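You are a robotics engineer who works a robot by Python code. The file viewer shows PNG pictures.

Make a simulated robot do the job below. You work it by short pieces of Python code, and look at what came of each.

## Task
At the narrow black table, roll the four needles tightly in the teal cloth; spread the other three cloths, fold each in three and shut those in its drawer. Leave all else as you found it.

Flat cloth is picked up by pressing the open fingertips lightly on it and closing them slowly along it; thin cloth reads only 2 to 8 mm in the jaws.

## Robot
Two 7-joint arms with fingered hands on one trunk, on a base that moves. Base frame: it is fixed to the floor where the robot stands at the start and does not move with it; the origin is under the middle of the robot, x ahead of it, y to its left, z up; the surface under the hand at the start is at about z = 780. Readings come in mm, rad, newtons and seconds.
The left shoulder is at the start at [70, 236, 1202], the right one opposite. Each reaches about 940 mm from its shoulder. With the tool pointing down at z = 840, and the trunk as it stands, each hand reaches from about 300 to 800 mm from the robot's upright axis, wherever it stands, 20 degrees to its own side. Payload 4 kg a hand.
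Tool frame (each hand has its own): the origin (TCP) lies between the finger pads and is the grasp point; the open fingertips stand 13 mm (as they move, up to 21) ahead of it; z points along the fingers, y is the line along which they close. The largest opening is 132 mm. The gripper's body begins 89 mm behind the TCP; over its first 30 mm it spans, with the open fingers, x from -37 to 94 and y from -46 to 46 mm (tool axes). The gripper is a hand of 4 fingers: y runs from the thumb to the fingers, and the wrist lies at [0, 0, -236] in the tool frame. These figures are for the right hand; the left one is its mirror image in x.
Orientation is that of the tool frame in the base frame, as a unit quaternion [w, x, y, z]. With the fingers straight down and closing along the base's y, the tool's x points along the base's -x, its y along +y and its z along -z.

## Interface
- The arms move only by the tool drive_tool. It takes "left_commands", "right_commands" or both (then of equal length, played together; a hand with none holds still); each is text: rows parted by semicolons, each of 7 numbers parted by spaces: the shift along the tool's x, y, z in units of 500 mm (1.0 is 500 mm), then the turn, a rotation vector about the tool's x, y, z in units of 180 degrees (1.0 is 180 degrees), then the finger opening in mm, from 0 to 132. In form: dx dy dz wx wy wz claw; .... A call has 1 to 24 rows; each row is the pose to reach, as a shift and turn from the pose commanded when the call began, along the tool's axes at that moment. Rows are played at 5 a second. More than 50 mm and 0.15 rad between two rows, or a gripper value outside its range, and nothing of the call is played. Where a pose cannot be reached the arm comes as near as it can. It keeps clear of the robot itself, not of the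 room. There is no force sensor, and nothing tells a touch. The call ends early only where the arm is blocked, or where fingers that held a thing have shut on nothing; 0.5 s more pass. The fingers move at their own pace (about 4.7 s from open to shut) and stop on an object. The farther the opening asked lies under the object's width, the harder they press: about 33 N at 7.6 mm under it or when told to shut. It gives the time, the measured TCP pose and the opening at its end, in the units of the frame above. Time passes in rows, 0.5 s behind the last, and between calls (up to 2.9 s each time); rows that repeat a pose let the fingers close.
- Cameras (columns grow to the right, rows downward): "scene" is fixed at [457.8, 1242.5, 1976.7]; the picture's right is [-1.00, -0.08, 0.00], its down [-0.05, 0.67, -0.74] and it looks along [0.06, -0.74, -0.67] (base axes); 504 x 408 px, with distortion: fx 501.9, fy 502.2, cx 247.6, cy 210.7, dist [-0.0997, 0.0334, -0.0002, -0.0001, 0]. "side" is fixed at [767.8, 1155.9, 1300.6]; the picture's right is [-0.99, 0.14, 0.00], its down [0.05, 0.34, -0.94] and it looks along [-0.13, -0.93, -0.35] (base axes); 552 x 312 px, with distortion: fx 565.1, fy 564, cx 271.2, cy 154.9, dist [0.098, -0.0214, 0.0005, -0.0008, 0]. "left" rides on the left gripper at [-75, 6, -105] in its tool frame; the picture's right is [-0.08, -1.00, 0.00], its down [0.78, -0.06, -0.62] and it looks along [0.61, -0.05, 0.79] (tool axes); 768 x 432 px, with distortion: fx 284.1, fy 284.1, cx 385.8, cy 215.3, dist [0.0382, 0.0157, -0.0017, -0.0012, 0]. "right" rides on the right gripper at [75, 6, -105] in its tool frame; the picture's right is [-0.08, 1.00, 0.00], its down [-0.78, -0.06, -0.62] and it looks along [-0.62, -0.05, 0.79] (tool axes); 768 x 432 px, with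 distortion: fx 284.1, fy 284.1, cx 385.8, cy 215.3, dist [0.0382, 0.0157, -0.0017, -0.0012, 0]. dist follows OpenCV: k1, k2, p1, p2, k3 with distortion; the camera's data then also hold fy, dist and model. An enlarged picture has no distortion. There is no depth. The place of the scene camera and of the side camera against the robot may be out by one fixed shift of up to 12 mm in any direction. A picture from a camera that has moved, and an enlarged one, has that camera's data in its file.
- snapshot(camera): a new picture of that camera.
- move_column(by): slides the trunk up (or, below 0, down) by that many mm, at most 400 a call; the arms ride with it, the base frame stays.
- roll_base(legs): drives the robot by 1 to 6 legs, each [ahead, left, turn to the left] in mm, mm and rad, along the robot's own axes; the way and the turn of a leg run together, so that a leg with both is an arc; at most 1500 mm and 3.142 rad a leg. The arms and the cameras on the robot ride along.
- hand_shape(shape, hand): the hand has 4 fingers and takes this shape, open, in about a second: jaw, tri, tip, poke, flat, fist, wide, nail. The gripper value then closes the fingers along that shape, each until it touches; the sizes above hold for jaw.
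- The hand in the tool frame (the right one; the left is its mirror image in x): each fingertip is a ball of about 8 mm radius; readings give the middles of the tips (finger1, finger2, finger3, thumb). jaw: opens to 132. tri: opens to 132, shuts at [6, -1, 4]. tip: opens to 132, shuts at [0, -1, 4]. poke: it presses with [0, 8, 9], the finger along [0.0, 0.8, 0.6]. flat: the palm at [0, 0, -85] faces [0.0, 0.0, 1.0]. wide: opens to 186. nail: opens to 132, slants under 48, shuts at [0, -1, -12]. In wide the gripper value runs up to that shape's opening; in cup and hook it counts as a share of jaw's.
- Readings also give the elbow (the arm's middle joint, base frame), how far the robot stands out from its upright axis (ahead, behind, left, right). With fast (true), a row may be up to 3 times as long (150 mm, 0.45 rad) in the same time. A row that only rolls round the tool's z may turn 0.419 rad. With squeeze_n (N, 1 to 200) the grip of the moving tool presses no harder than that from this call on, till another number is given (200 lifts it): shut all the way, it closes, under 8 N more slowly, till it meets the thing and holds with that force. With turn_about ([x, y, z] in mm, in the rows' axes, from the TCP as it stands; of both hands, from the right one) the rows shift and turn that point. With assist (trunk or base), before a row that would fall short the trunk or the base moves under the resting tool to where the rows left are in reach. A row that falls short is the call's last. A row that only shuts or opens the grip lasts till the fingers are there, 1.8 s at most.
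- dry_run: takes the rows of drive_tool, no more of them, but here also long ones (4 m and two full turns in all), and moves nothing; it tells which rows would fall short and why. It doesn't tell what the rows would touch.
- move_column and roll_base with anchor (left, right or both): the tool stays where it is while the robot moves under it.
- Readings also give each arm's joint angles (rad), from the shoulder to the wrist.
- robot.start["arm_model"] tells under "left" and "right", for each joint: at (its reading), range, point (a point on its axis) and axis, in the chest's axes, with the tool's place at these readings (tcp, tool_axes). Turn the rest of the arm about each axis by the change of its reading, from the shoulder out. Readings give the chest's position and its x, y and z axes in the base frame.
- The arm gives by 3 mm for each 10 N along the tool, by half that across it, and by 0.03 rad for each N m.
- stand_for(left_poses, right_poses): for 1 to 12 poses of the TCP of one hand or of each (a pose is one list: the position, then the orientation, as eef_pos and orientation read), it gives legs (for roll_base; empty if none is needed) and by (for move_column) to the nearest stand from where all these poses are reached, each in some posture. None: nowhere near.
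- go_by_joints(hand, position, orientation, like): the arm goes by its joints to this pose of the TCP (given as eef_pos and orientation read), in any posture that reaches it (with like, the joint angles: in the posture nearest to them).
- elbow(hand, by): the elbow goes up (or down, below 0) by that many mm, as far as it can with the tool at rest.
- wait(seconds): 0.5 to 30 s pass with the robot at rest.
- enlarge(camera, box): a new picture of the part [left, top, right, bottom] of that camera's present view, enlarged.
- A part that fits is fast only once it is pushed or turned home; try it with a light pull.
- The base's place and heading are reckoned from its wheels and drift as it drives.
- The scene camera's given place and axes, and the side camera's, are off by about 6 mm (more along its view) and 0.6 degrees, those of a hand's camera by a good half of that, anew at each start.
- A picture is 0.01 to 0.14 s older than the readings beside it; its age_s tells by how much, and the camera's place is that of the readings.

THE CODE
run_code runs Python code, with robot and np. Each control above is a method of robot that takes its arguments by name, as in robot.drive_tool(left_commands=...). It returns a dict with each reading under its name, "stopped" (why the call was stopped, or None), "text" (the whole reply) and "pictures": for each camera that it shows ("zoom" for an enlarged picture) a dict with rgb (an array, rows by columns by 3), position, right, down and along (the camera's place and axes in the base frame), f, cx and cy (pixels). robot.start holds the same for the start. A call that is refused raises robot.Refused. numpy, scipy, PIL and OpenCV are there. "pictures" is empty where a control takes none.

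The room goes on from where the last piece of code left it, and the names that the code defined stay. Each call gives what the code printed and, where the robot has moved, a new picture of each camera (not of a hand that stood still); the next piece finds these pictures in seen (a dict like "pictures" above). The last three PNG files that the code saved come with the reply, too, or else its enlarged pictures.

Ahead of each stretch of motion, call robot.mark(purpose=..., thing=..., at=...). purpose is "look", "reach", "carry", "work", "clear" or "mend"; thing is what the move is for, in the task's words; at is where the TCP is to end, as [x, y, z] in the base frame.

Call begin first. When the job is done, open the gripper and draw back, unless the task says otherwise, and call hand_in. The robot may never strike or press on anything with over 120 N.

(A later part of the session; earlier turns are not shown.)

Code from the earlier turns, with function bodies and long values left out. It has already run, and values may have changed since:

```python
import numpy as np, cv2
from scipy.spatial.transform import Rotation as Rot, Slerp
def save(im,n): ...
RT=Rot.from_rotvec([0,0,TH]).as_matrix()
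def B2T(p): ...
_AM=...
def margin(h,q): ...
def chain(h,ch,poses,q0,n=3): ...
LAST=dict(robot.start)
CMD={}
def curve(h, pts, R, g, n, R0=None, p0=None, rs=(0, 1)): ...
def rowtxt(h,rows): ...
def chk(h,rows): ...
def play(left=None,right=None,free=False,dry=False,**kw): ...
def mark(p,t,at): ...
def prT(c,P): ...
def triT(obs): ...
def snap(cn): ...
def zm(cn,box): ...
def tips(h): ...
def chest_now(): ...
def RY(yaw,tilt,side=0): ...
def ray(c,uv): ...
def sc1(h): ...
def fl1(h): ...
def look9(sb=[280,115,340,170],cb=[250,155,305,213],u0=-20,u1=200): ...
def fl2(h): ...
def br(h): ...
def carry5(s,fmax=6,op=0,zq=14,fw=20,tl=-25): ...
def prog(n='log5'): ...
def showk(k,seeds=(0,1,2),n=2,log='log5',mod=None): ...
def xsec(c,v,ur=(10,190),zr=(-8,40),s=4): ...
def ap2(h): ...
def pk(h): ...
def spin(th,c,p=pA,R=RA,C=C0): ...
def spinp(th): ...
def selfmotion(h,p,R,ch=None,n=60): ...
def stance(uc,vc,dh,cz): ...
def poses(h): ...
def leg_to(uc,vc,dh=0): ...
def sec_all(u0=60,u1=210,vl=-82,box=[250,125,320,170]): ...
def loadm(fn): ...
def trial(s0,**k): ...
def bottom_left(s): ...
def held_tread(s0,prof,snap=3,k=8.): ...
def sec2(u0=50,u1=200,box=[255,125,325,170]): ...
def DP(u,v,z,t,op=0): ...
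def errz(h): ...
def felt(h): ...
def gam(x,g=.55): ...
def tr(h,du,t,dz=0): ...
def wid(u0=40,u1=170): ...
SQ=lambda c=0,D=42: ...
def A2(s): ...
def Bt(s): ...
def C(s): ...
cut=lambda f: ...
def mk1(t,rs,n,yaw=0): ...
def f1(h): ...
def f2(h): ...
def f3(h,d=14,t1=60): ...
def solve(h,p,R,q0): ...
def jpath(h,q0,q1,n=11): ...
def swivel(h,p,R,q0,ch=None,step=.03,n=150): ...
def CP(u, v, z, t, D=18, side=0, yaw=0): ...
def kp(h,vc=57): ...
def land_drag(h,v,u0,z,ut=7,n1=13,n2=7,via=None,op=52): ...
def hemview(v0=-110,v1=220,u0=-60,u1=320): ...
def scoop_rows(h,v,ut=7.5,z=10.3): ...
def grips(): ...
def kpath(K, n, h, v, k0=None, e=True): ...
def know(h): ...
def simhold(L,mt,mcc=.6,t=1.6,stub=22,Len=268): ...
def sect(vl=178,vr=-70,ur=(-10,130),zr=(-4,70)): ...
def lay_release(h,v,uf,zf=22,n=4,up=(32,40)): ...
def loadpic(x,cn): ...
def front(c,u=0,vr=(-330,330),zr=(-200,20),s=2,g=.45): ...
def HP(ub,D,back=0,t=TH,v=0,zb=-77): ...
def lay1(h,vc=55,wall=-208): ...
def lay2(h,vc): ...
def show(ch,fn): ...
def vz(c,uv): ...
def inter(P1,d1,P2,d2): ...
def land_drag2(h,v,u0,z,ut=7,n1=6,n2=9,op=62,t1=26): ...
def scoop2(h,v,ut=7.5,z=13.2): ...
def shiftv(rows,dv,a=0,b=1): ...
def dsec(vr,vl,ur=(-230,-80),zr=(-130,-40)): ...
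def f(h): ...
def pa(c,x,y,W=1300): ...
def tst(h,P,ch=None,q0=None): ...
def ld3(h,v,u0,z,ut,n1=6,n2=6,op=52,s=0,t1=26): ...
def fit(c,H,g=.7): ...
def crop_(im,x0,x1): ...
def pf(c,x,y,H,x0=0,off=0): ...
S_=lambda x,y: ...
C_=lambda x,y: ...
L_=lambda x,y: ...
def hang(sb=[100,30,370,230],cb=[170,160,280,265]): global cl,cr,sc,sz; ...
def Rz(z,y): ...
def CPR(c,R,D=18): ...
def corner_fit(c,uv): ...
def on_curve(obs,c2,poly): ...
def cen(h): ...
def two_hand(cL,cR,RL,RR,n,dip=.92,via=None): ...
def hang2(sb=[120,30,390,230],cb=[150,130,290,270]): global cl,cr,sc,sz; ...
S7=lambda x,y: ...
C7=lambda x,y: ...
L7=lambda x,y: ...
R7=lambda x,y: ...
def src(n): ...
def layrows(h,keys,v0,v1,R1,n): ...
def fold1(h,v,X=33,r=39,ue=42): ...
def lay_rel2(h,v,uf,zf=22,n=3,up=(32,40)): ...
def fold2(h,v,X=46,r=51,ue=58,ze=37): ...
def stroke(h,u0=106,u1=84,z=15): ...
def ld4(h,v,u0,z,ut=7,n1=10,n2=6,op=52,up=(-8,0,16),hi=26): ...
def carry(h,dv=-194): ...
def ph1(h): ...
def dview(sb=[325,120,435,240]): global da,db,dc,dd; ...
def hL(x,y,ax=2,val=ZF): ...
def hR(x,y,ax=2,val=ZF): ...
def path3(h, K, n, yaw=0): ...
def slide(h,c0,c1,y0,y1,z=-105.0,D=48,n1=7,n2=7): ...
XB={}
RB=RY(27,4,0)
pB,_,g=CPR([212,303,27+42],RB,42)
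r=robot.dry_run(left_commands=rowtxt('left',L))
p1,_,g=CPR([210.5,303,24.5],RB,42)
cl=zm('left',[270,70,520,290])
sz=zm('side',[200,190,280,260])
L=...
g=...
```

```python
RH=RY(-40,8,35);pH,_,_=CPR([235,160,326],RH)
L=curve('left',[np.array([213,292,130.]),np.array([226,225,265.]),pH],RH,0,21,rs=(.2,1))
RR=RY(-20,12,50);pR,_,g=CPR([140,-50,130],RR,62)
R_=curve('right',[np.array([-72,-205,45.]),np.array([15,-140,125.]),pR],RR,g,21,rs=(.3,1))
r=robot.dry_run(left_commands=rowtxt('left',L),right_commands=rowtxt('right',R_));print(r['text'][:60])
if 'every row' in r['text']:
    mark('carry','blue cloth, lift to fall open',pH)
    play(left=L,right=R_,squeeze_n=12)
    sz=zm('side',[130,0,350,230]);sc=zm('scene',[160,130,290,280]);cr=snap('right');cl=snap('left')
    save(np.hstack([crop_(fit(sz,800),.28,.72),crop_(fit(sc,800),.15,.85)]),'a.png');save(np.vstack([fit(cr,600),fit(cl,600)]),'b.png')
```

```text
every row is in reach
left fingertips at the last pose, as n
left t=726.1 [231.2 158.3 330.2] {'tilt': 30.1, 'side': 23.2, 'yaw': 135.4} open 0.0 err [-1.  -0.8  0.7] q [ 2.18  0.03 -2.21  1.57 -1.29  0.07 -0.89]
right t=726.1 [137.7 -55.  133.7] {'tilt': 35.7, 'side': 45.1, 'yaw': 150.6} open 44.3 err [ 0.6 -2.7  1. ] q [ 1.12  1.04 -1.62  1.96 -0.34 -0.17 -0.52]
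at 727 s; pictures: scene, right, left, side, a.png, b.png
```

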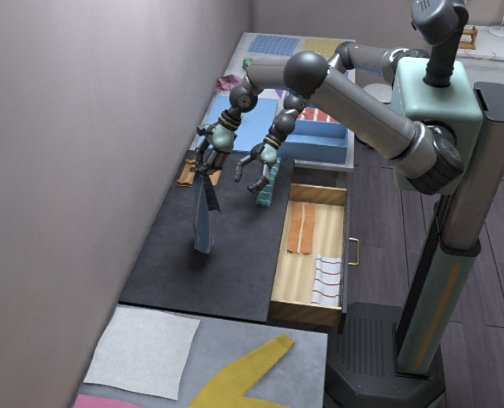

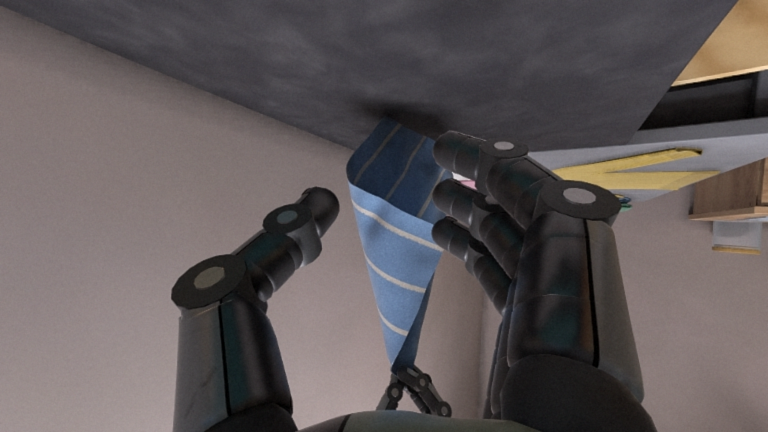

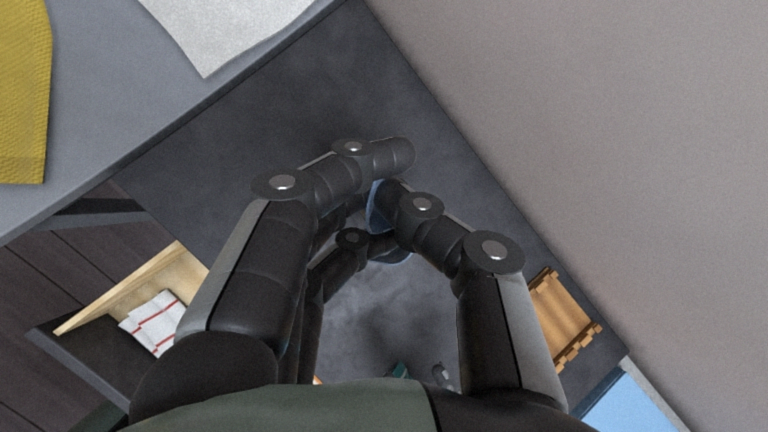

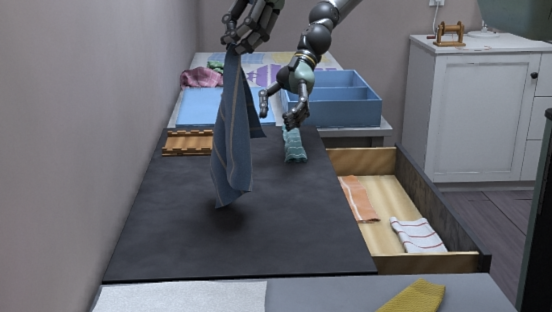

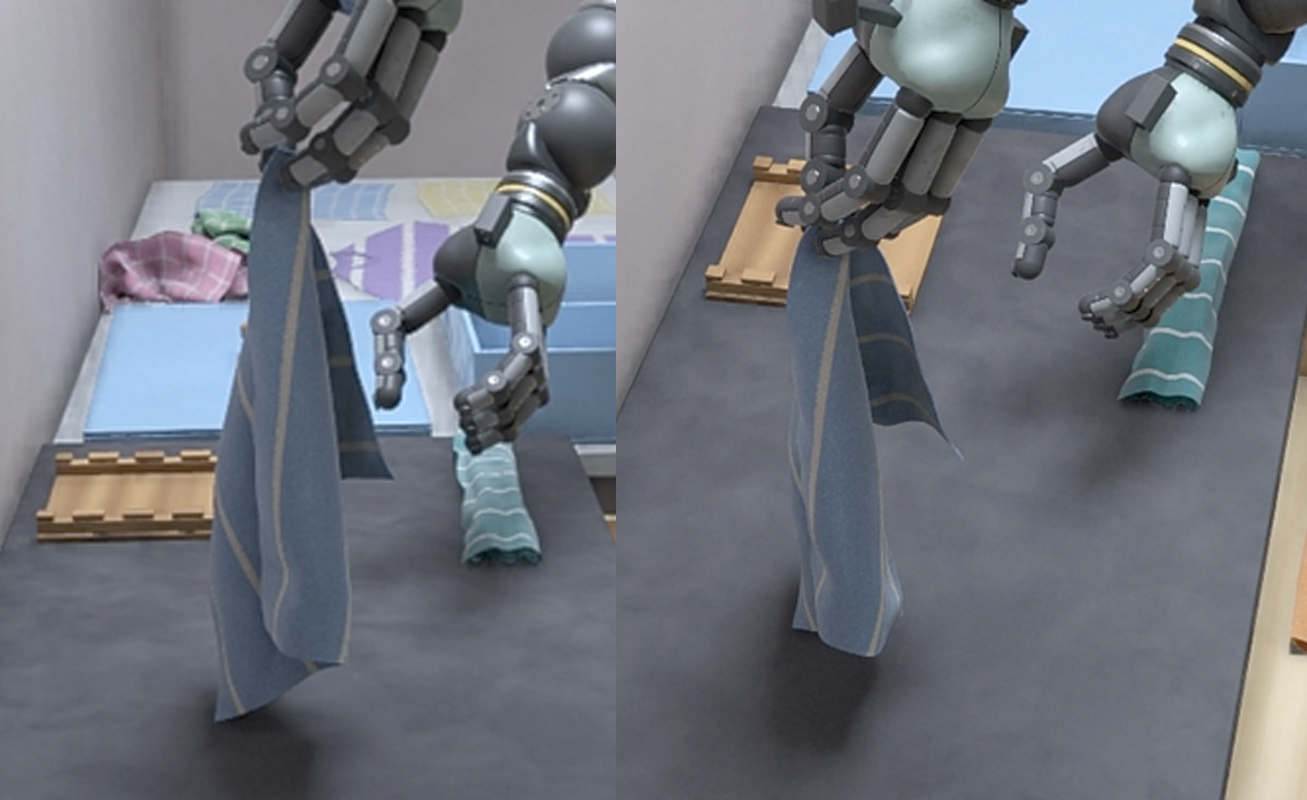

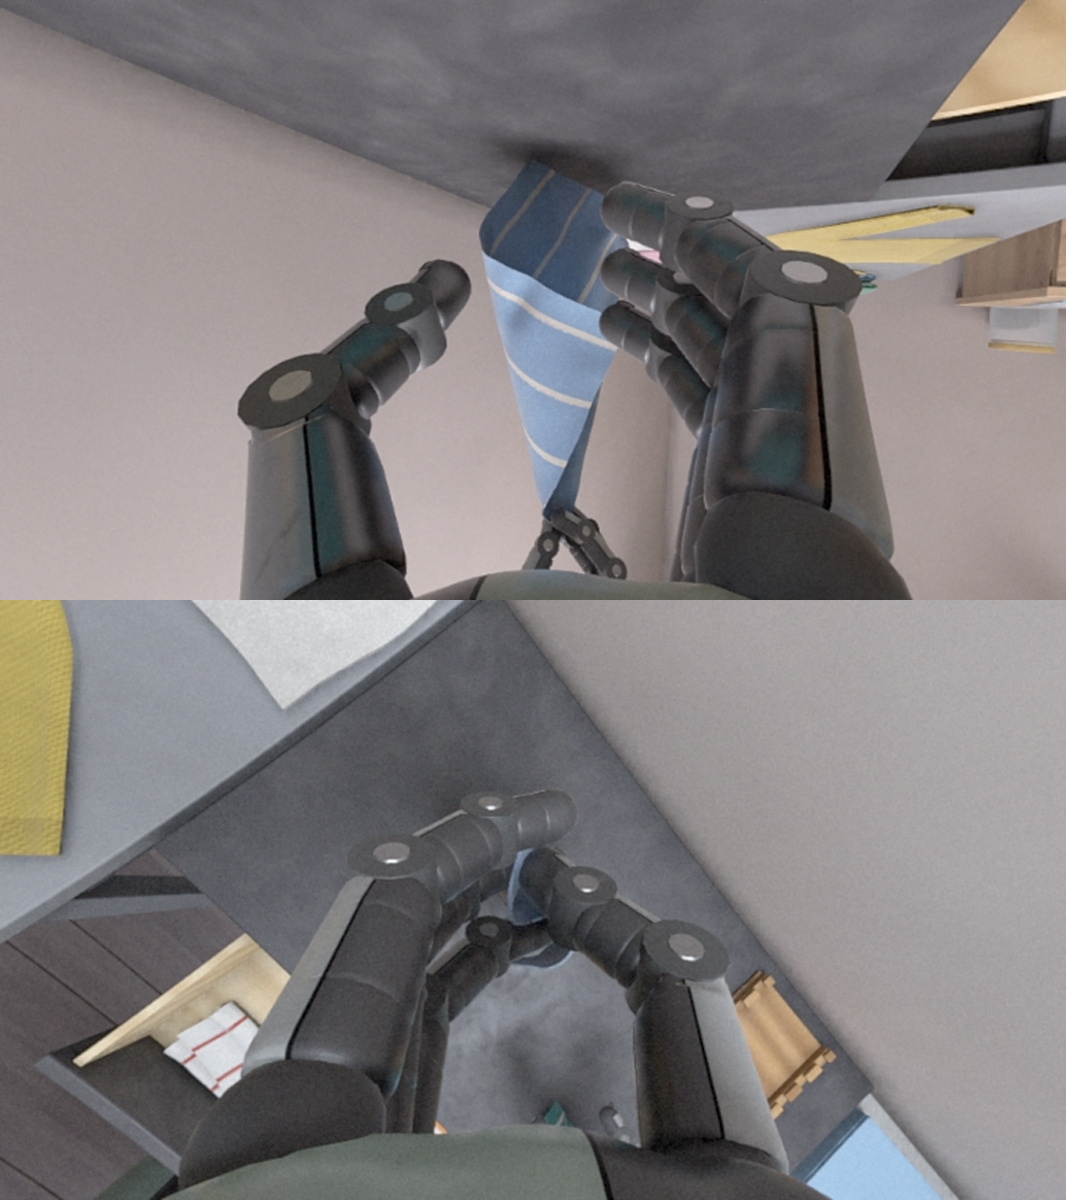

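```python
sz=zm('side',[215,70,285,160]);sc=zm('scene',[190,175,240,230]);cr=zm('right',[330,100,480,290])
save(np.hstack([crop_(fit(sz,800,.6),.25,.75),crop_(fit(sc,800,.6),.15,.85)]),'a.png');save(fit(cr,800,.6),'b.png');print(crop_(fit(sz,800),.25,.75).shape)
```

```text
(800, 700, 3)
at 728 s; pictures: a.png, b.png
```

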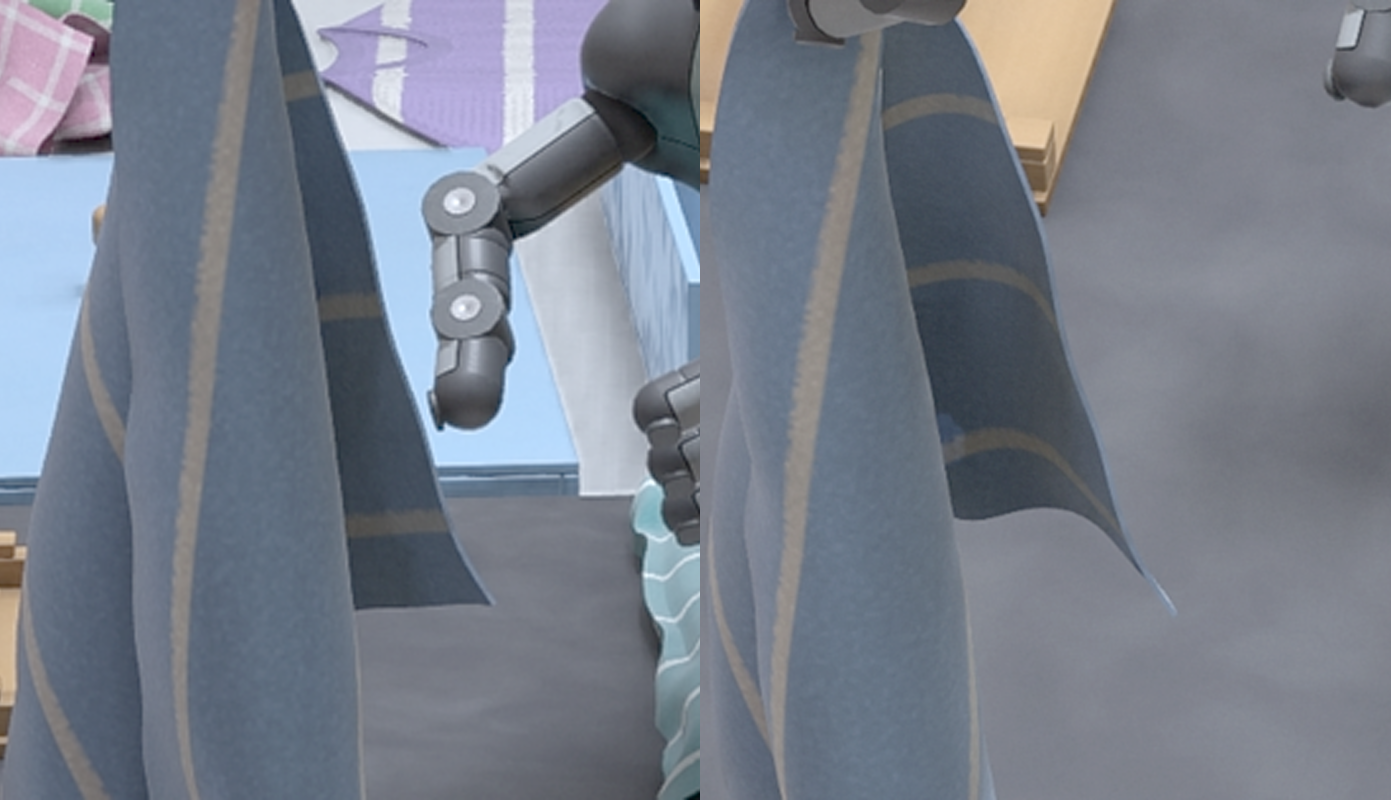

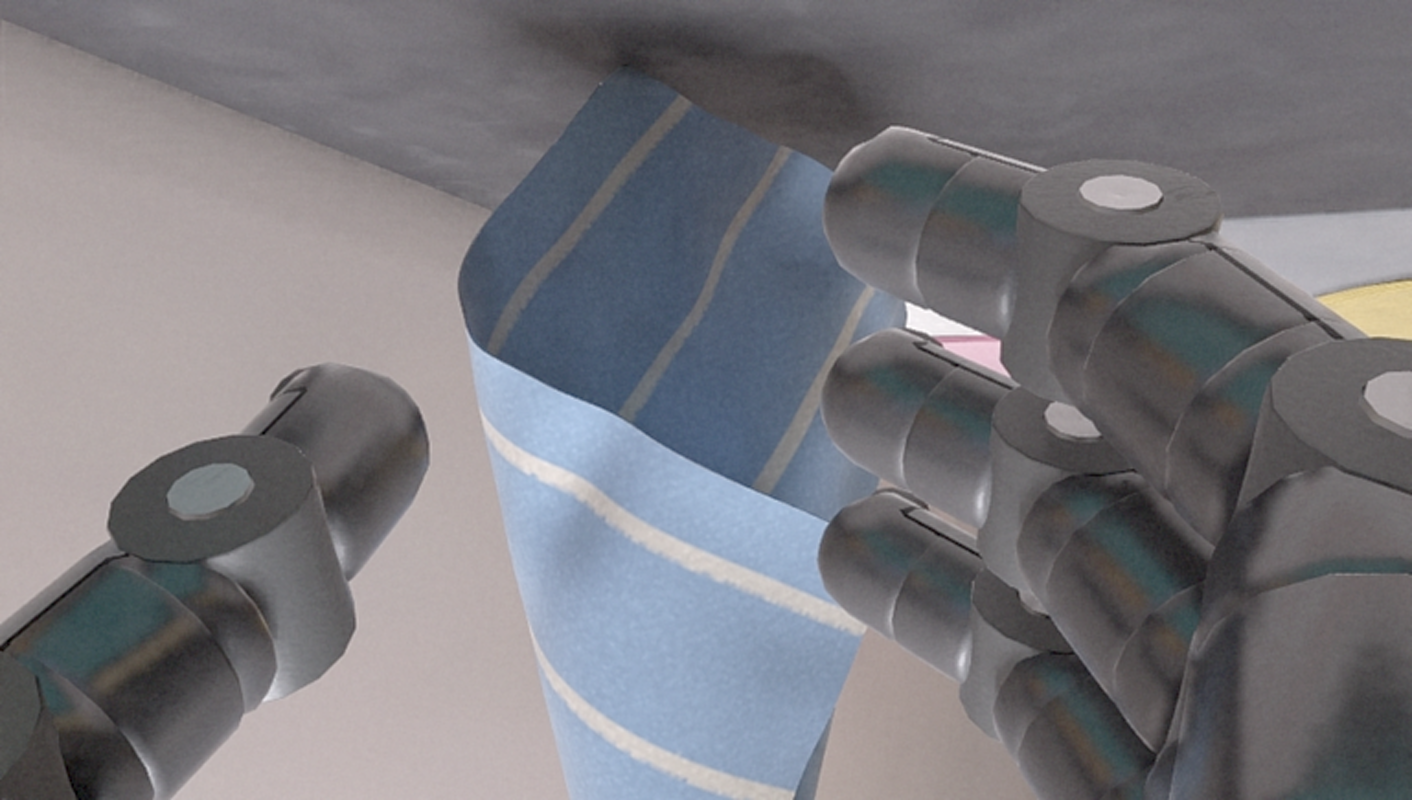

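```python
S_=lambda x,y:pf(sz,x,y,800,.25);C_=lambda x,y:pf(sc,x,y,800,.15,700);R7_=lambda x,y:pf(cr,x,y,800)
B2,e=triT([S_(493,604),C_(1176,613)]);print('B2',B2,e)
s5,e=triT([S_(444,520),C_(1118,530),R7_(865,620)]);print('s5',s5,e,triT([S_(444,520),C_(1118,530)]))
s4,e=triT([S_(383,305),C_(1057,320),R7_(795,797)]);print('s4',s4,e,triT([S_(383,305),C_(1057,320)]))
def rayT(o): P,d=ray(*o);return B2T(P),d[0]@RT
def onplane(o,a,b):
    P,d=rayT(o);Q,d1=rayT(a);_,d2=rayT(b);n=np.cross(d1,d2);return (P+d*((Q-P)@n)/(d@n)).round(1)
print('side edge',[onplane(R7_(*p),S_(493,604),S_(355,607)) for p in((825,520),(760,490),(620,415),(490,355))])
print('side edge sc',[onplane(C_(*p),S_(493,604),S_(355,607)) for p in((1135,570),(1110,535),(1070,510),(960,518))])
print('stripe5',[onplane(R7_(*p),S_(444,520),S_(347,525)) for p in((860,622),(760,580),(620,515),(495,440))])
print('B2 in right cam',prT(cr,B2)*800/cr['rgb'].shape[0]);print(tips('left'))
```

```text
B2 [172.3 140.7 145.9] [0.3, 0.3]
s5 [183.6 138.1 164.8] [1.0, 1.3, 0.5] (array([183.7, 138.7, 165.4]), [1.1, 1.1])
s4 [196.3 128.7 211.9] [1.1, 1.9, 0.8] (array([196.6, 127.6, 211.7]), [1.5, 1.5])
side edge [array([189.3, 121. , 139. ]), array([199.1, 102.9, 132.7]), array([215. ,  62.1, 118.8]), array([230.5,  34.2, 109.2])]
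side edge sc [array([185.7, 121.3, 139.1]), array([194.9, 105.1, 133.5]), array([206.2,  94.6, 129.9]), array([228.2, 104.8, 133.3])]
stripe5 [array([185.5, 140.1, 165.2]), array([201.2, 110.6, 155.1]), array([217.6,  69.1, 141.1]), array([222.2,  27.5, 127.4])]
B2 in right cam [[913.633 552.658]]
[[246.706 171.162 340.965]
 [228.27  168.796 322.14 ]
 [223.078 142.097 315.474]
 [234.341 156.811 327.917]]
at 728 s; pictures: none, as the robot has not moved
```

```python
hB=np.array([.51,-.12,.85]);eB=np.array([.53,-.80,-.27]);hB/=np.linalg.norm(hB);eB-=.5*(eB@hB)*hB;eB/=np.linalg.norm(eB)
nA=-np.cross(hB,eB);nA/=np.linalg.norm(nA);c0=cen('left').copy();print(nA,c0)
def Rzv(a): return Rot.from_rotvec([0,0,np.radians(a)]).as_matrix()
chs=chest_now()
def mg(h,poses,q0):
    c=chain(h,chs,poses,q0);return min(float(margin(h,a)) if e<2 and e2<1 else -(e+e2) for a,e,e2 in c),c[-1][0]
def lerpP(h,c,R,n=5):
    R0=CMD[h][1];rv=Rot.from_matrix(R0.T@R).as_rotvec();a=cen(h)
    return [CPR(a+(np.array(c)-a)*s,R0@Rot.from_rotvec(rv*s).as_matrix())[:2] for s in np.arange(1,n+1)/n]
for psi in(50,70,90):
  for pos in([235,130,326],[190,130,326],[190,70,326]):
    RL=Rzv(psi)@RH;mL,qL=mg('left',lerpP('left',pos,RL),LAST['left_joint angles'])
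    P=np.array(pos)+Rzv(psi)@(B2+13*hB+13*eB-c0);out=[]
    for al in(0,-25):
        z=Rzv(psi)@(eB*np.cos(np.radians(al))+hB*np.sin(np.radians(al)));RRr=Rz(z,-Rzv(psi)@nA)
        mR,qR=mg('right',lerpP('right',P,RRr),LAST['right_joint angles']);out.append((al,round(mR,2),qR.round(1).tolist()))
    print(psi,pos,'L',round(mL,2),qL.round(1),'P',P.round(),out)
```

```text
[-0.723 -0.597  0.349] [235. 160. 326.]
50 [235, 130, 326] L -193.51 [ 2.3 -0.4 -2.5  0.9 -1.   1.3 -0.3] P [227.  72. 153.] [(0, 0.24, [0.3, -0.1, -1.0, 1.5, 1.2, -0.6, -2.0]), (-25, 0.32, [0.8, 0.1, -1.1, 1.5, -0.5, -1.7, -0.2])]
50 [190, 130, 326] L -33.42 [ 2.1 -0.4 -2.5  0.9 -1.4  0.9 -0.6] P [182.  72. 153.] [(0, 0.25, [0.2, -0.1, -1.0, 1.6, 1.2, -0.5, -2.2]), (-25, 0.22, [0.8, 0.1, -1.2, 1.7, -0.4, -1.8, -0.3])]
50 [190, 70, 326] L -140.94 [ 2.3 -0.4 -2.5  1.  -0.9  1.3 -0.1] P [182.  12. 153.] [(0, 0.31, [0.1, 0.0, -0.9, 1.8, 1.2, -0.5, -2.2]), (-25, 0.24, [0.7, 0.3, -1.1, 1.8, -0.4, -1.8, -0.3])]
70 [235, 130, 326] L -297.74 [ 2.4 -0.4 -2.5  1.  -0.3  1.6  0.5] P [247.  73. 153.] [(0, 0.53, [0.6, 0.4, -1.3, 1.7, 0.7, -0.8, -1.4]), (-25, 0.53, [0.9, 0.2, -1.1, 1.6, -0.8, -1.3, -0.2])]
70 [190, 130, 326] L -228.27 [ 2.4 -0.4 -2.5  1.1 -0.6  1.5  0.3] P [202.  73. 153.] [(0, 0.48, [0.5, 0.3, -1.3, 1.8, 0.9, -0.8, -1.6]), (-25, 0.49, [0.8, 0.3, -1.1, 1.8, -0.7, -1.5, -0.2])]
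70 [190, 70, 326] L -239.15 [ 2.4 -0.4 -2.5  1.  -0.2  1.6  0.7] P [202.  13. 153.] [(0, 0.48, [0.4, 0.5, -1.2, 1.9, 0.7, -0.8, -1.5]), (-25, 0.48, [0.7, 0.4, -1.0, 1.9, -0.8, -1.4, -0.2])]
90 [235, 130, 326] L -303.37 [ 1.8 -0.4 -2.5  0.2  0.2  2.   1.4] P [266.  80. 153.] [(0, 0.57, [0.6, 0.5, -1.2, 1.7, 0.1, -0.5, -1.1]), (-25, 0.56, [1.0, 0.4, -1.2, 1.6, -0.7, -0.9, -0.4])]
90 [190, 130, 326] L -275.21 [ 2.3 -0.4 -2.5  1.  -0.1  1.7  1. ] P [221.  80. 153.] [(0, 0.54, [0.6, 0.6, -1.2, 1.8, 0.2, -0.6, -1.2]), (-25, 0.53, [0.9, 0.4, -1.2, 1.8, -0.7, -1.0, -0.4])]
90 [190, 70, 326] L -254.15 [ 1.8 -0.4 -2.5  0.2  0.4  2.   1.7] P [221.  20. 153.] [(0, 0.54, [0.5, 0.7, -1.1, 1.9, 0.1, -0.5, -1.1]), (-25, 0.53, [0.9, 0.6, -1.2, 1.9, -0.7, -1.0, -0.4])]
at 728 s; pictures: none, as the robot has not moved
```

```python
for psi in(55,70,85):
  for pos in([220,240,326],[180,240,326],[200,300,326],[160,300,326]):
    RL=Rzv(psi)@RH;mL,qL=mg('left',lerpP('left',pos,RL),LAST['left_joint angles'])
    P=np.array(pos)+Rzv(psi)@(B2+13*hB+13*eB-c0);out=[]
    for al in(0,-20):
        z=Rzv(psi)@(eB*np.cos(np.radians(al))+hB*np.sin(np.radians(al)));RRr=Rz(z,-Rzv(psi)@nA)
        mR,qR=mg('right',lerpP('right',P,RRr),LAST['right_joint angles']);out.append((al,round(mR,2),qR.round(1).tolist()))
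    print(psi,pos,'L',round(mL,2),qL.round(1),'P',P.round(),out)
print(_AM['left'][5].round(2))
```

```text
55 [220, 240, 326] L -70.42 [ 2.1 -0.3 -2.5  1.  -1.4  0.7 -0.6] P [217. 181. 153.] [(0, 0.16, [0.6, -0.2, -1.5, 1.2, 1.3, -0.9, -1.7]), (-20, 0.31, [0.9, -0.1, -1.4, 1.3, -0.4, -1.6, -0.2])]
55 [180, 240, 326] L -5.59 [ 2.2 -0.2 -2.5  1.3 -1.4  0.7 -0.4] P [177. 181. 153.] [(0, 0.13, [0.3, -0.3, -1.2, 1.3, 1.3, -0.6, -2.0]), (-20, 0.32, [0.9, -0.1, -1.4, 1.5, -0.3, -1.7, -0.2])]
55 [200, 300, 326] L -13.77 [ 2.1 -0.1 -2.5  1.2 -1.4  0.6 -0.5] P [197. 241. 153.] [(0, 0.11, [0.9, -0.3, -1.9, 1.1, 1.2, -1.4, -1.2]), (-20, 0.15, [1.0, -0.3, -1.4, 1.2, -0.2, -1.6, -0.2])]
55 [160, 300, 326] L 0.02 [ 2.2 -0.  -2.5  1.5 -1.4  0.5 -0.3] P [157. 241. 153.] [(0, np.float64(-22.34), [0.4, -0.4, -1.3, 1.1, 1.4, -0.6, -1.9]), (-20, 0.17, [0.9, -0.2, -1.5, 1.3, -0.2, -1.7, -0.2])]
70 [220, 240, 326] L -253.12 [ 2.2 -0.4 -2.5  1.  -1.2  1.3 -0.3] P [232. 183. 153.] [(0, 0.48, [0.7, 0.1, -1.5, 1.5, 0.9, -0.9, -1.4]), (-20, 0.45, [1.0, 0.0, -1.4, 1.5, -0.3, -1.4, -0.4])]
70 [180, 240, 326] L -119.17 [ 2.1 -0.3 -2.5  1.  -1.4  1.  -0.4] P [192. 183. 153.] [(0, 0.44, [0.6, 0.1, -1.4, 1.5, 1.0, -0.8, -1.7]), (-20, 0.48, [0.9, 0.1, -1.4, 1.6, -0.3, -1.5, -0.3])]
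70 [200, 300, 326] L -121.13 [ 2.1 -0.2 -2.5  1.  -1.4  0.8 -0.5] P [212. 243. 153.] [(0, 0.31, [0.7, -0.1, -1.6, 1.3, 0.9, -0.9, -1.4]), (-20, 0.29, [1.0, -0.1, -1.4, 1.3, -0.3, -1.4, -0.3])]
70 [160, 300, 326] L -50.95 [ 2.2 -0.1 -2.5  1.3 -1.4  0.8 -0.3] P [172. 243. 153.] [(0, 0.29, [0.6, -0.1, -1.5, 1.4, 1.1, -0.9, -1.7]), (-20, 0.31, [0.9, -0.1, -1.5, 1.4, -0.3, -1.5, -0.3])]
85 [220, 240, 326] L -329.0 [ 2.4 -0.4 -2.5  1.2 -0.7  1.6  0.2] P [247. 188. 153.] [(0, 0.55, [0.7, 0.2, -1.3, 1.5, 0.4, -0.7, -1.2]), (-20, 0.55, [0.9, 0.1, -1.3, 1.5, -0.3, -1.1, -0.6])]
85 [180, 240, 326] L -256.9 [ 2.3 -0.4 -2.5  1.2 -1.1  1.4 -0. ] P [207. 188. 153.] [(0, 0.53, [0.6, 0.3, -1.4, 1.7, 0.5, -0.7, -1.3]), (-20, 0.53, [0.9, 0.2, -1.3, 1.6, -0.3, -1.2, -0.6])]
85 [200, 300, 326] L -282.55 [ 2.2 -0.4 -2.5  1.1 -1.4  1.3 -0.3] P [227. 248. 153.] [(0, 0.49, [0.7, 0.1, -1.4, 1.4, 0.5, -0.8, -1.3]), (-20, 0.4, [1.0, 0.0, -1.4, 1.4, -0.3, -1.2, -0.6])]
85 [160, 300, 326] L -152.15 [ 2.1 -0.2 -2.5  1.1 -1.4  1.  -0.3] P [187. 248. 153.] [(0, 0.5, [0.6, 0.1, -1.4, 1.5, 0.6, -0.8, -1.4]), (-20, 0.43, [0.9, 0.0, -1.4, 1.5, -0.3, -1.3, -0.6])]
[[-1.15  2.97]
 [-0.4   2.57]
 [-2.57  2.57]
 [ 0.03  2.51]
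 [-1.47  1.47]
 [-2.01  2.01]
 [-3.    3.  ]]
at 728 s; pictures: none, as the robot has not moved
```

```python
psi=42
for pos in([185,210,326],[175,190,326],[170,230,326]):
    RL=Rzv(psi)@RH;mL,qL=mg('left',lerpP('left',pos,RL),LAST['left_joint angles'])
    P=np.array(pos)+Rzv(psi)@(B2+13*hB+13*eB-c0)
    for ps2,al in((70,-15),(70,0),(78,-10)):
        z=Rzv(ps2)@(eB*np.cos(np.radians(al))+hB*np.sin(np.radians(al)));RRr=Rz(z,-Rzv(ps2)@nA)
        pre=P-75*(Rzv(psi+12)@eB)
        m1,q1=mg('right',lerpP('right',pre,RRr),LAST['right_joint angles']);m2,q2=mg('right',[CPR(P,RRr)[:2]],q1)
        print(pos,'L',round(mL,2),'P',P.round(),'pre',pre.round(),ps2,al,round(m1,2),round(m2,2),q2.round(1),'z',z.round(2),'wrist',(P-236*z).round())
```

```text
[185, 210, 326] L 0.03 P [169. 154. 153.] pre [ 99. 159. 178.] 70 -15 0.33 0.54 [ 1.   0.2 -1.6  1.8 -0.1 -1.5 -0.3] z [ 0.82  0.08 -0.54] wrist [-24. 136. 280.]
[185, 210, 326] L 0.03 P [169. 154. 153.] pre [ 99. 159. 178.] 70 0 0.34 0.46 [ 0.3  0.1 -1.2  1.7  1.  -0.7 -1.9] z [ 0.92  0.2  -0.33] wrist [-49. 107. 231.]
[185, 210, 326] L 0.03 P [169. 154. 153.] pre [ 99. 159. 178.] 78 -10 0.37 0.68 [ 0.9  0.3 -1.7  1.8  0.6 -1.2 -1. ] z [ 0.83  0.24 -0.47] wrist [-28.  98. 265.]
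[175, 190, 326] L 0.03 P [159. 134. 153.] pre [ 89. 139. 178.] 70 -15 0.32 0.52 [ 1.   0.3 -1.6  1.8 -0.1 -1.5 -0.3] z [ 0.82  0.08 -0.54] wrist [-34. 116. 280.]
[175, 190, 326] L 0.03 P [159. 134. 153.] pre [ 89. 139. 178.] 70 0 0.35 0.47 [ 0.3  0.1 -1.2  1.8  1.  -0.7 -2. ] z [ 0.92  0.2  -0.33] wrist [-59.  87. 231.]
[175, 190, 326] L 0.03 P [159. 134. 153.] pre [ 89. 139. 178.] 78 -10 0.26 0.56 [ 0.5  0.2 -1.3  1.8  0.9 -1.  -1.8] z [ 0.83  0.24 -0.47] wrist [-38.  78. 265.]
[170, 230, 326] L 0.05 P [154. 174. 153.] pre [ 84. 179. 178.] 70 -15 0.29 0.5 [ 1.   0.1 -1.6  1.7 -0.2 -1.5 -0.3] z [ 0.82  0.08 -0.54] wrist [-39. 156. 280.]
[170, 230, 326] L 0.05 P [154. 174. 153.] pre [ 84. 179. 178.] 70 0 0.32 0.41 [ 0.3  0.  -1.2  1.7  1.1 -0.7 -2. ] z [ 0.92  0.2  -0.33] wrist [-64. 127. 231.]
[170, 230, 326] L 0.05 P [154. 174. 153.] pre [ 84. 179. 178.] 78 -10 0.36 0.63 [ 1.1  0.2 -1.9  1.8  0.5 -1.3 -0.8] z [ 0.83  0.24 -0.47] wrist [-43. 118. 265.]
at 728 s; pictures: none, as the robot has not moved
```

```python
psi=42;pos=np.array([178,212,326.]);RL=Rzv(psi)@RH
P=pos+Rzv(psi)@(B2+13*hB+13*eB-c0);pre=P-78*(Rzv(psi+12)@eB)
z=Rzv(74)@(eB*np.cos(np.radians(-10))+hB*np.sin(np.radians(-10)));RRr=Rz(z,-Rzv(74)@nA)
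L=curve('left',[CPR(pos,RL)[0]],RL,0,12)
R_=curve('right',[np.array([85,30,160.]),CPR(pre,RRr,46)[0]],RRr,28,15)
print(chk('left',L),chk('right',R_),P,pre)
L+=[L[-1]]*3
r=robot.dry_run(left_commands=rowtxt('left',L),right_commands=rowtxt('right',R_));print(r['text'][:300])
def bview():
    global sz,sc,cr
    sz=zm('side',[225,60,335,190]);sc=zm('scene',[185,180,265,260]);cr=zm('right',[270,70,530,330])
    save(np.hstack([crop_(fit(sz,800,.6),.25,.75),crop_(fit(sc,800,.6),.15,.85)]),'a.png');save(fit(cr,800,.6),'b.png')
if 'every row' in r['text']:
    mark('reach','blue cloth, second corner',R_[-1][0])
    play(left=L,right=R_,squeeze_n=12)
```

```text
[7.776 0.061] [18.444  0.044] [162.089 155.607 152.655] [ 88.683 160.723 178.527]
every row is in reach
left fingertips at the last pose, as now bent (base frame): [[642.0, 195.0, 1138.0], [627.0, 182.0, 1119.0], [640.0, 158.0, 1112.0], [640.0, 177.0, 1124.0]]
right fingertips at the last pose, as now bent (base frame): [[531.0, 151.0, 948.0], [540.0, 161.0, 967.0], [549.0, 171.0
left t=731.6 [175.3 209.2 330. ] {'tilt': 8.1, 'side': 35.3, 'yaw': 177.4} open 0.0 err [-1.2 -0.3  0.5] q [ 2.22 -0.17 -2.44  1.4  -1.41  0.54 -0.4 ]
right t=731.6 [ 85.4 159.  181.3] {'tilt': 60.8, 'side': 20.4, 'yaw': 113.5} open 28.1 err [ 1.  -1.8  1. ] q [ 1.27  0.14 -2.1   1.98  0.61 -1.6  -0.59]
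at 732 s; pictures: scene, right, left, side
```

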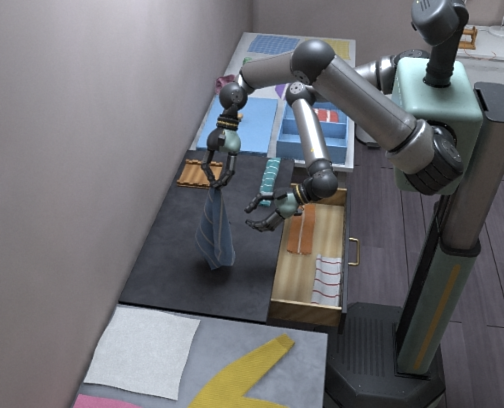

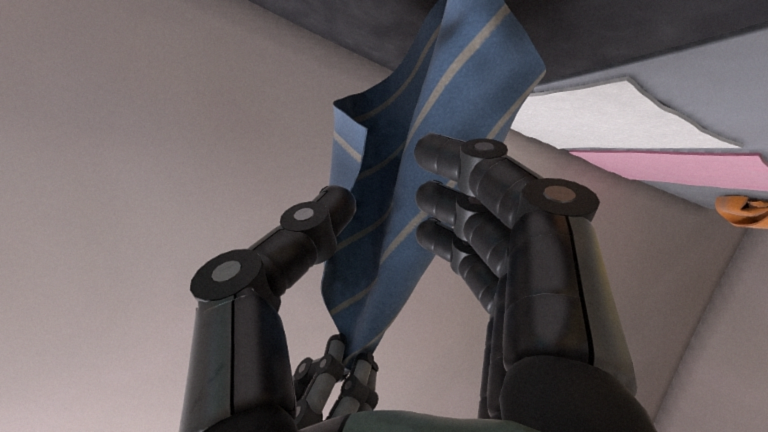

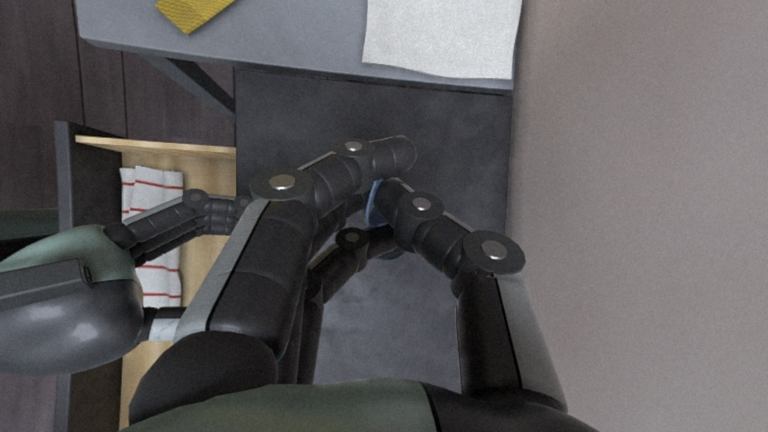

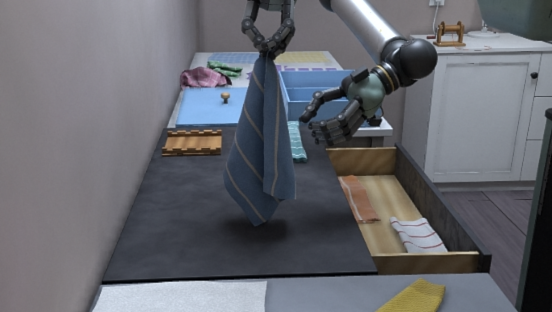

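```python
bview();print(tips('right'))
```

```text
[[ 73.14  167.947 152.879]
 [ 81.493 179.129 170.916]
 [ 90.144 189.623 189.232]
 [ 97.36  139.944 186.95 ]]
at 733 s; pictures: a.png, b.png
```

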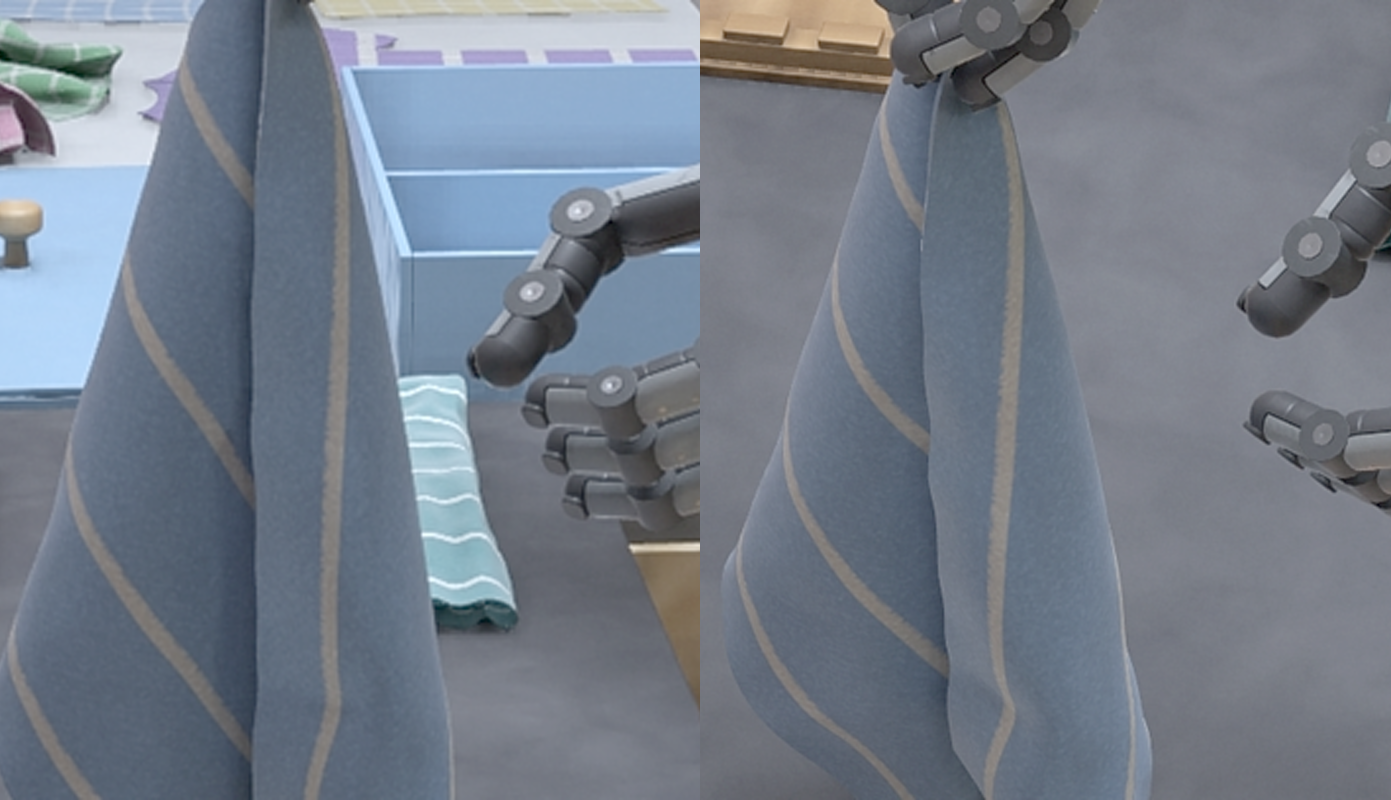

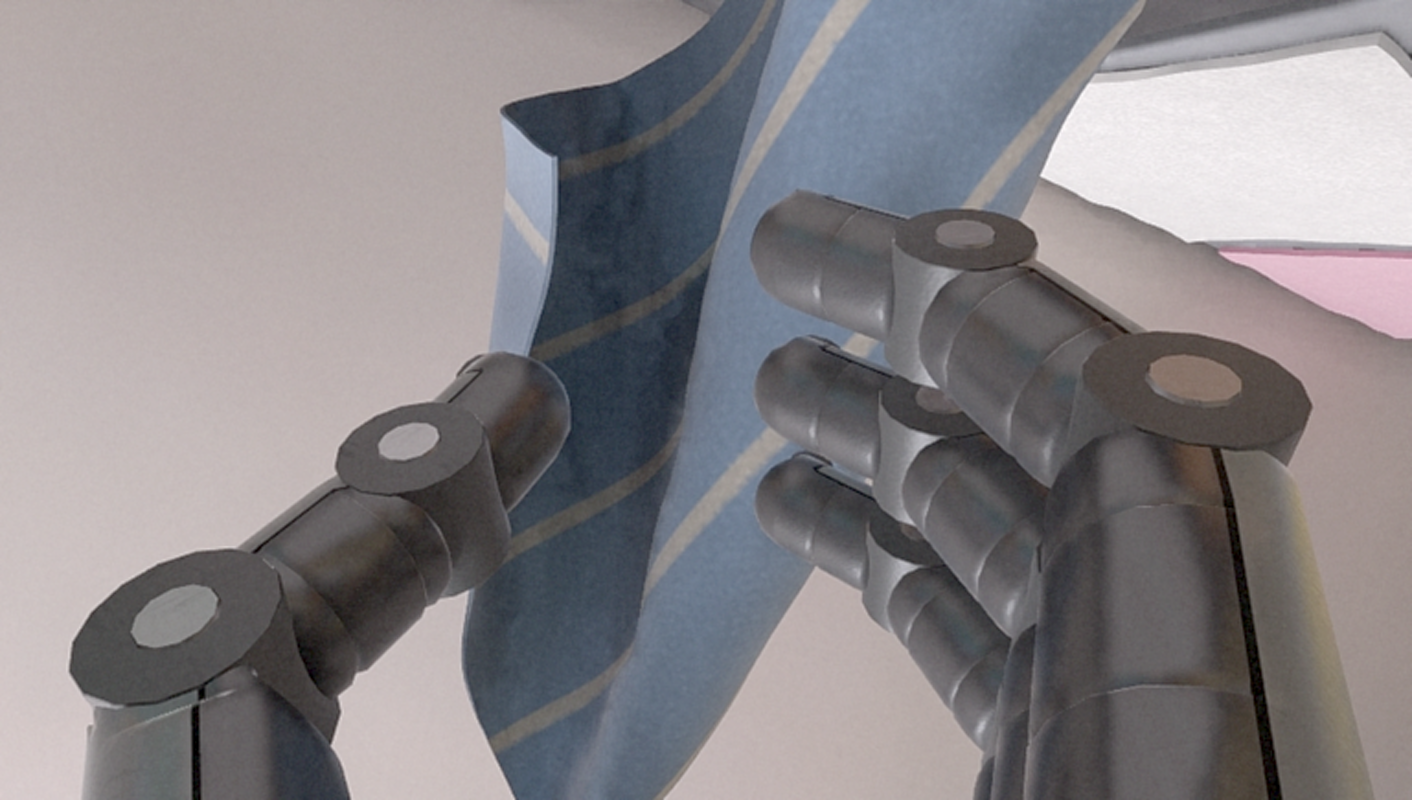

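```python
k=800/cr['rgb'].shape[0]
c1=cen('left')
for ps in(42,50,58):
    Q=np.array([c1+Rzv(ps)@(X-c0) for X in(B2,s5,s4,np.array([196,104,133.]))]);print(ps,Q.round(),(prT(cr,Q)*k).round())
for nm,p in(('B2',(556,156)),('s5',(549,255))):
    P0,d=rayT(pf(cr,*p,800));print(nm,P0.round(),d.round(3))
    for t in(150,160,170,180,190,200,210): X=P0+t*d/np.linalg.norm(d);print('  ',t,X.round(),round(np.linalg.norm(X-c1),1))
cl=zm('left',[330,160,450,290]);save(fit(cl,600,.6),'a.png')
print('old dist',np.linalg.norm(B2-c0),np.linalg.norm(s5-c0))
```

```text
42 [[144. 156. 146.]
 [154. 161. 165.]
 [170. 163. 212.]
 [186. 144. 133.]] [[586. 188.]
 [574. 286.]
 [510. 476.]
 [507. 124.]]
50 [[152. 152. 146.]
 [162. 159. 165.]
 [177. 162. 212.]
 [196. 146. 133.]] [[557. 183.]
 [554. 280.]
 [503. 468.]
 [507. 130.]]
58 [[161. 149. 146.]
 [169. 157. 165.]
 [184. 163. 212.]
 [205. 149. 133.]] [[534. 180.]
 [539. 276.]
 [499. 461.]
 [512. 138.]]
B2 [-32. 110. 166.] [ 0.969  0.209 -0.134]
   150 [114. 142. 146.] 203.6
   160 [123. 144. 145.] 201.3
   170 [133. 146. 143.] 199.4
   180 [143. 148. 142.] 197.9
   190 [152. 150. 141.] 197.0
   200 [162. 152. 139.] 196.6
   210 [172. 154. 138.] 196.7
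s5 [-32. 110. 166.] [ 0.973  0.23  -0.032]
   150 [114. 145. 161.] 188.9
   160 [124. 147. 161.] 185.3
   170 [134. 149. 161.] 182.2
   180 [143. 152. 160.] 179.6
   190 [153. 154. 160.] 177.5
   200 [163. 156. 160.] 175.9
   210 [172. 158. 160.] 174.9
old dist 191.67626352785578 170.60776652895967
at 733 s; pictures: a.png
```

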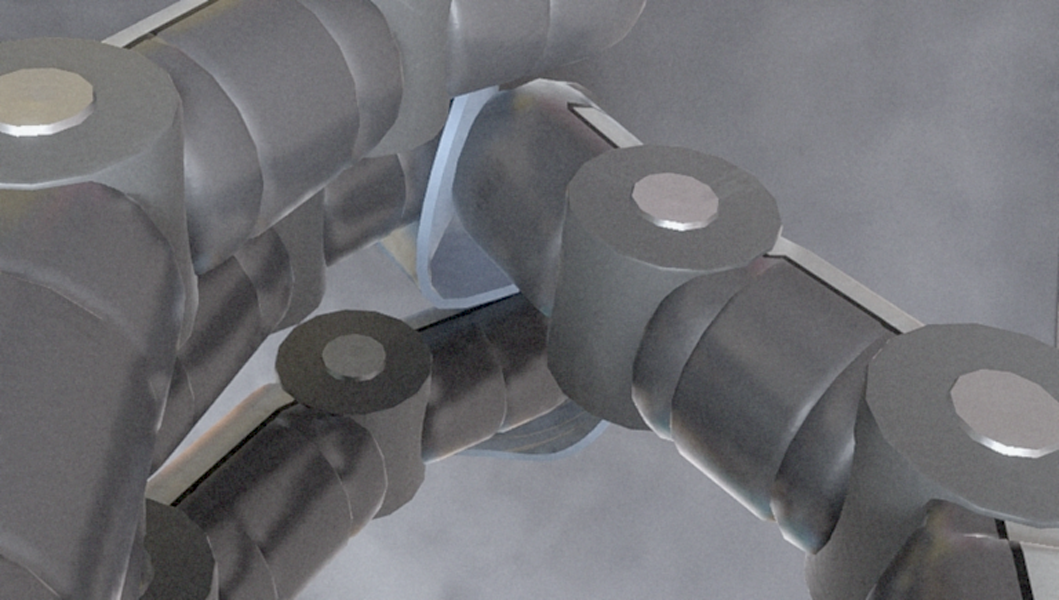

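```python
cr1=cr;o1=pf(cr1,556,156,800);o1s=pf(cr1,549,255,800)
p,_,g=CPR([123,150,153],RRr,46)
mark('reach','blue cloth, second corner',p)
play(right=curve('right',[p],RRr,g,5))
cr=zm('right',[290,90,490,290]);sz=zm('side',[250,90,340,170]);sc=zm('scene',[205,200,265,250])
save(fit(cr,800,.6),'b.png');save(np.hstack([crop_(fit(sz,600,.6),.15,.85),crop_(fit(sc,600,.6),.1,.9)]),'a.png')
```

```text
right t=734.0 [119.5 148.4 156.1] {'tilt': 60.7, 'side': 20.7, 'yaw': 113.7} open 28.1 err [ 0.7 -1.6  1.3] q [ 1.19  0.21 -2.04  1.89  0.58 -1.47 -0.63]
at 734 s; pictures: scene, right, side, b.png, a.png
```

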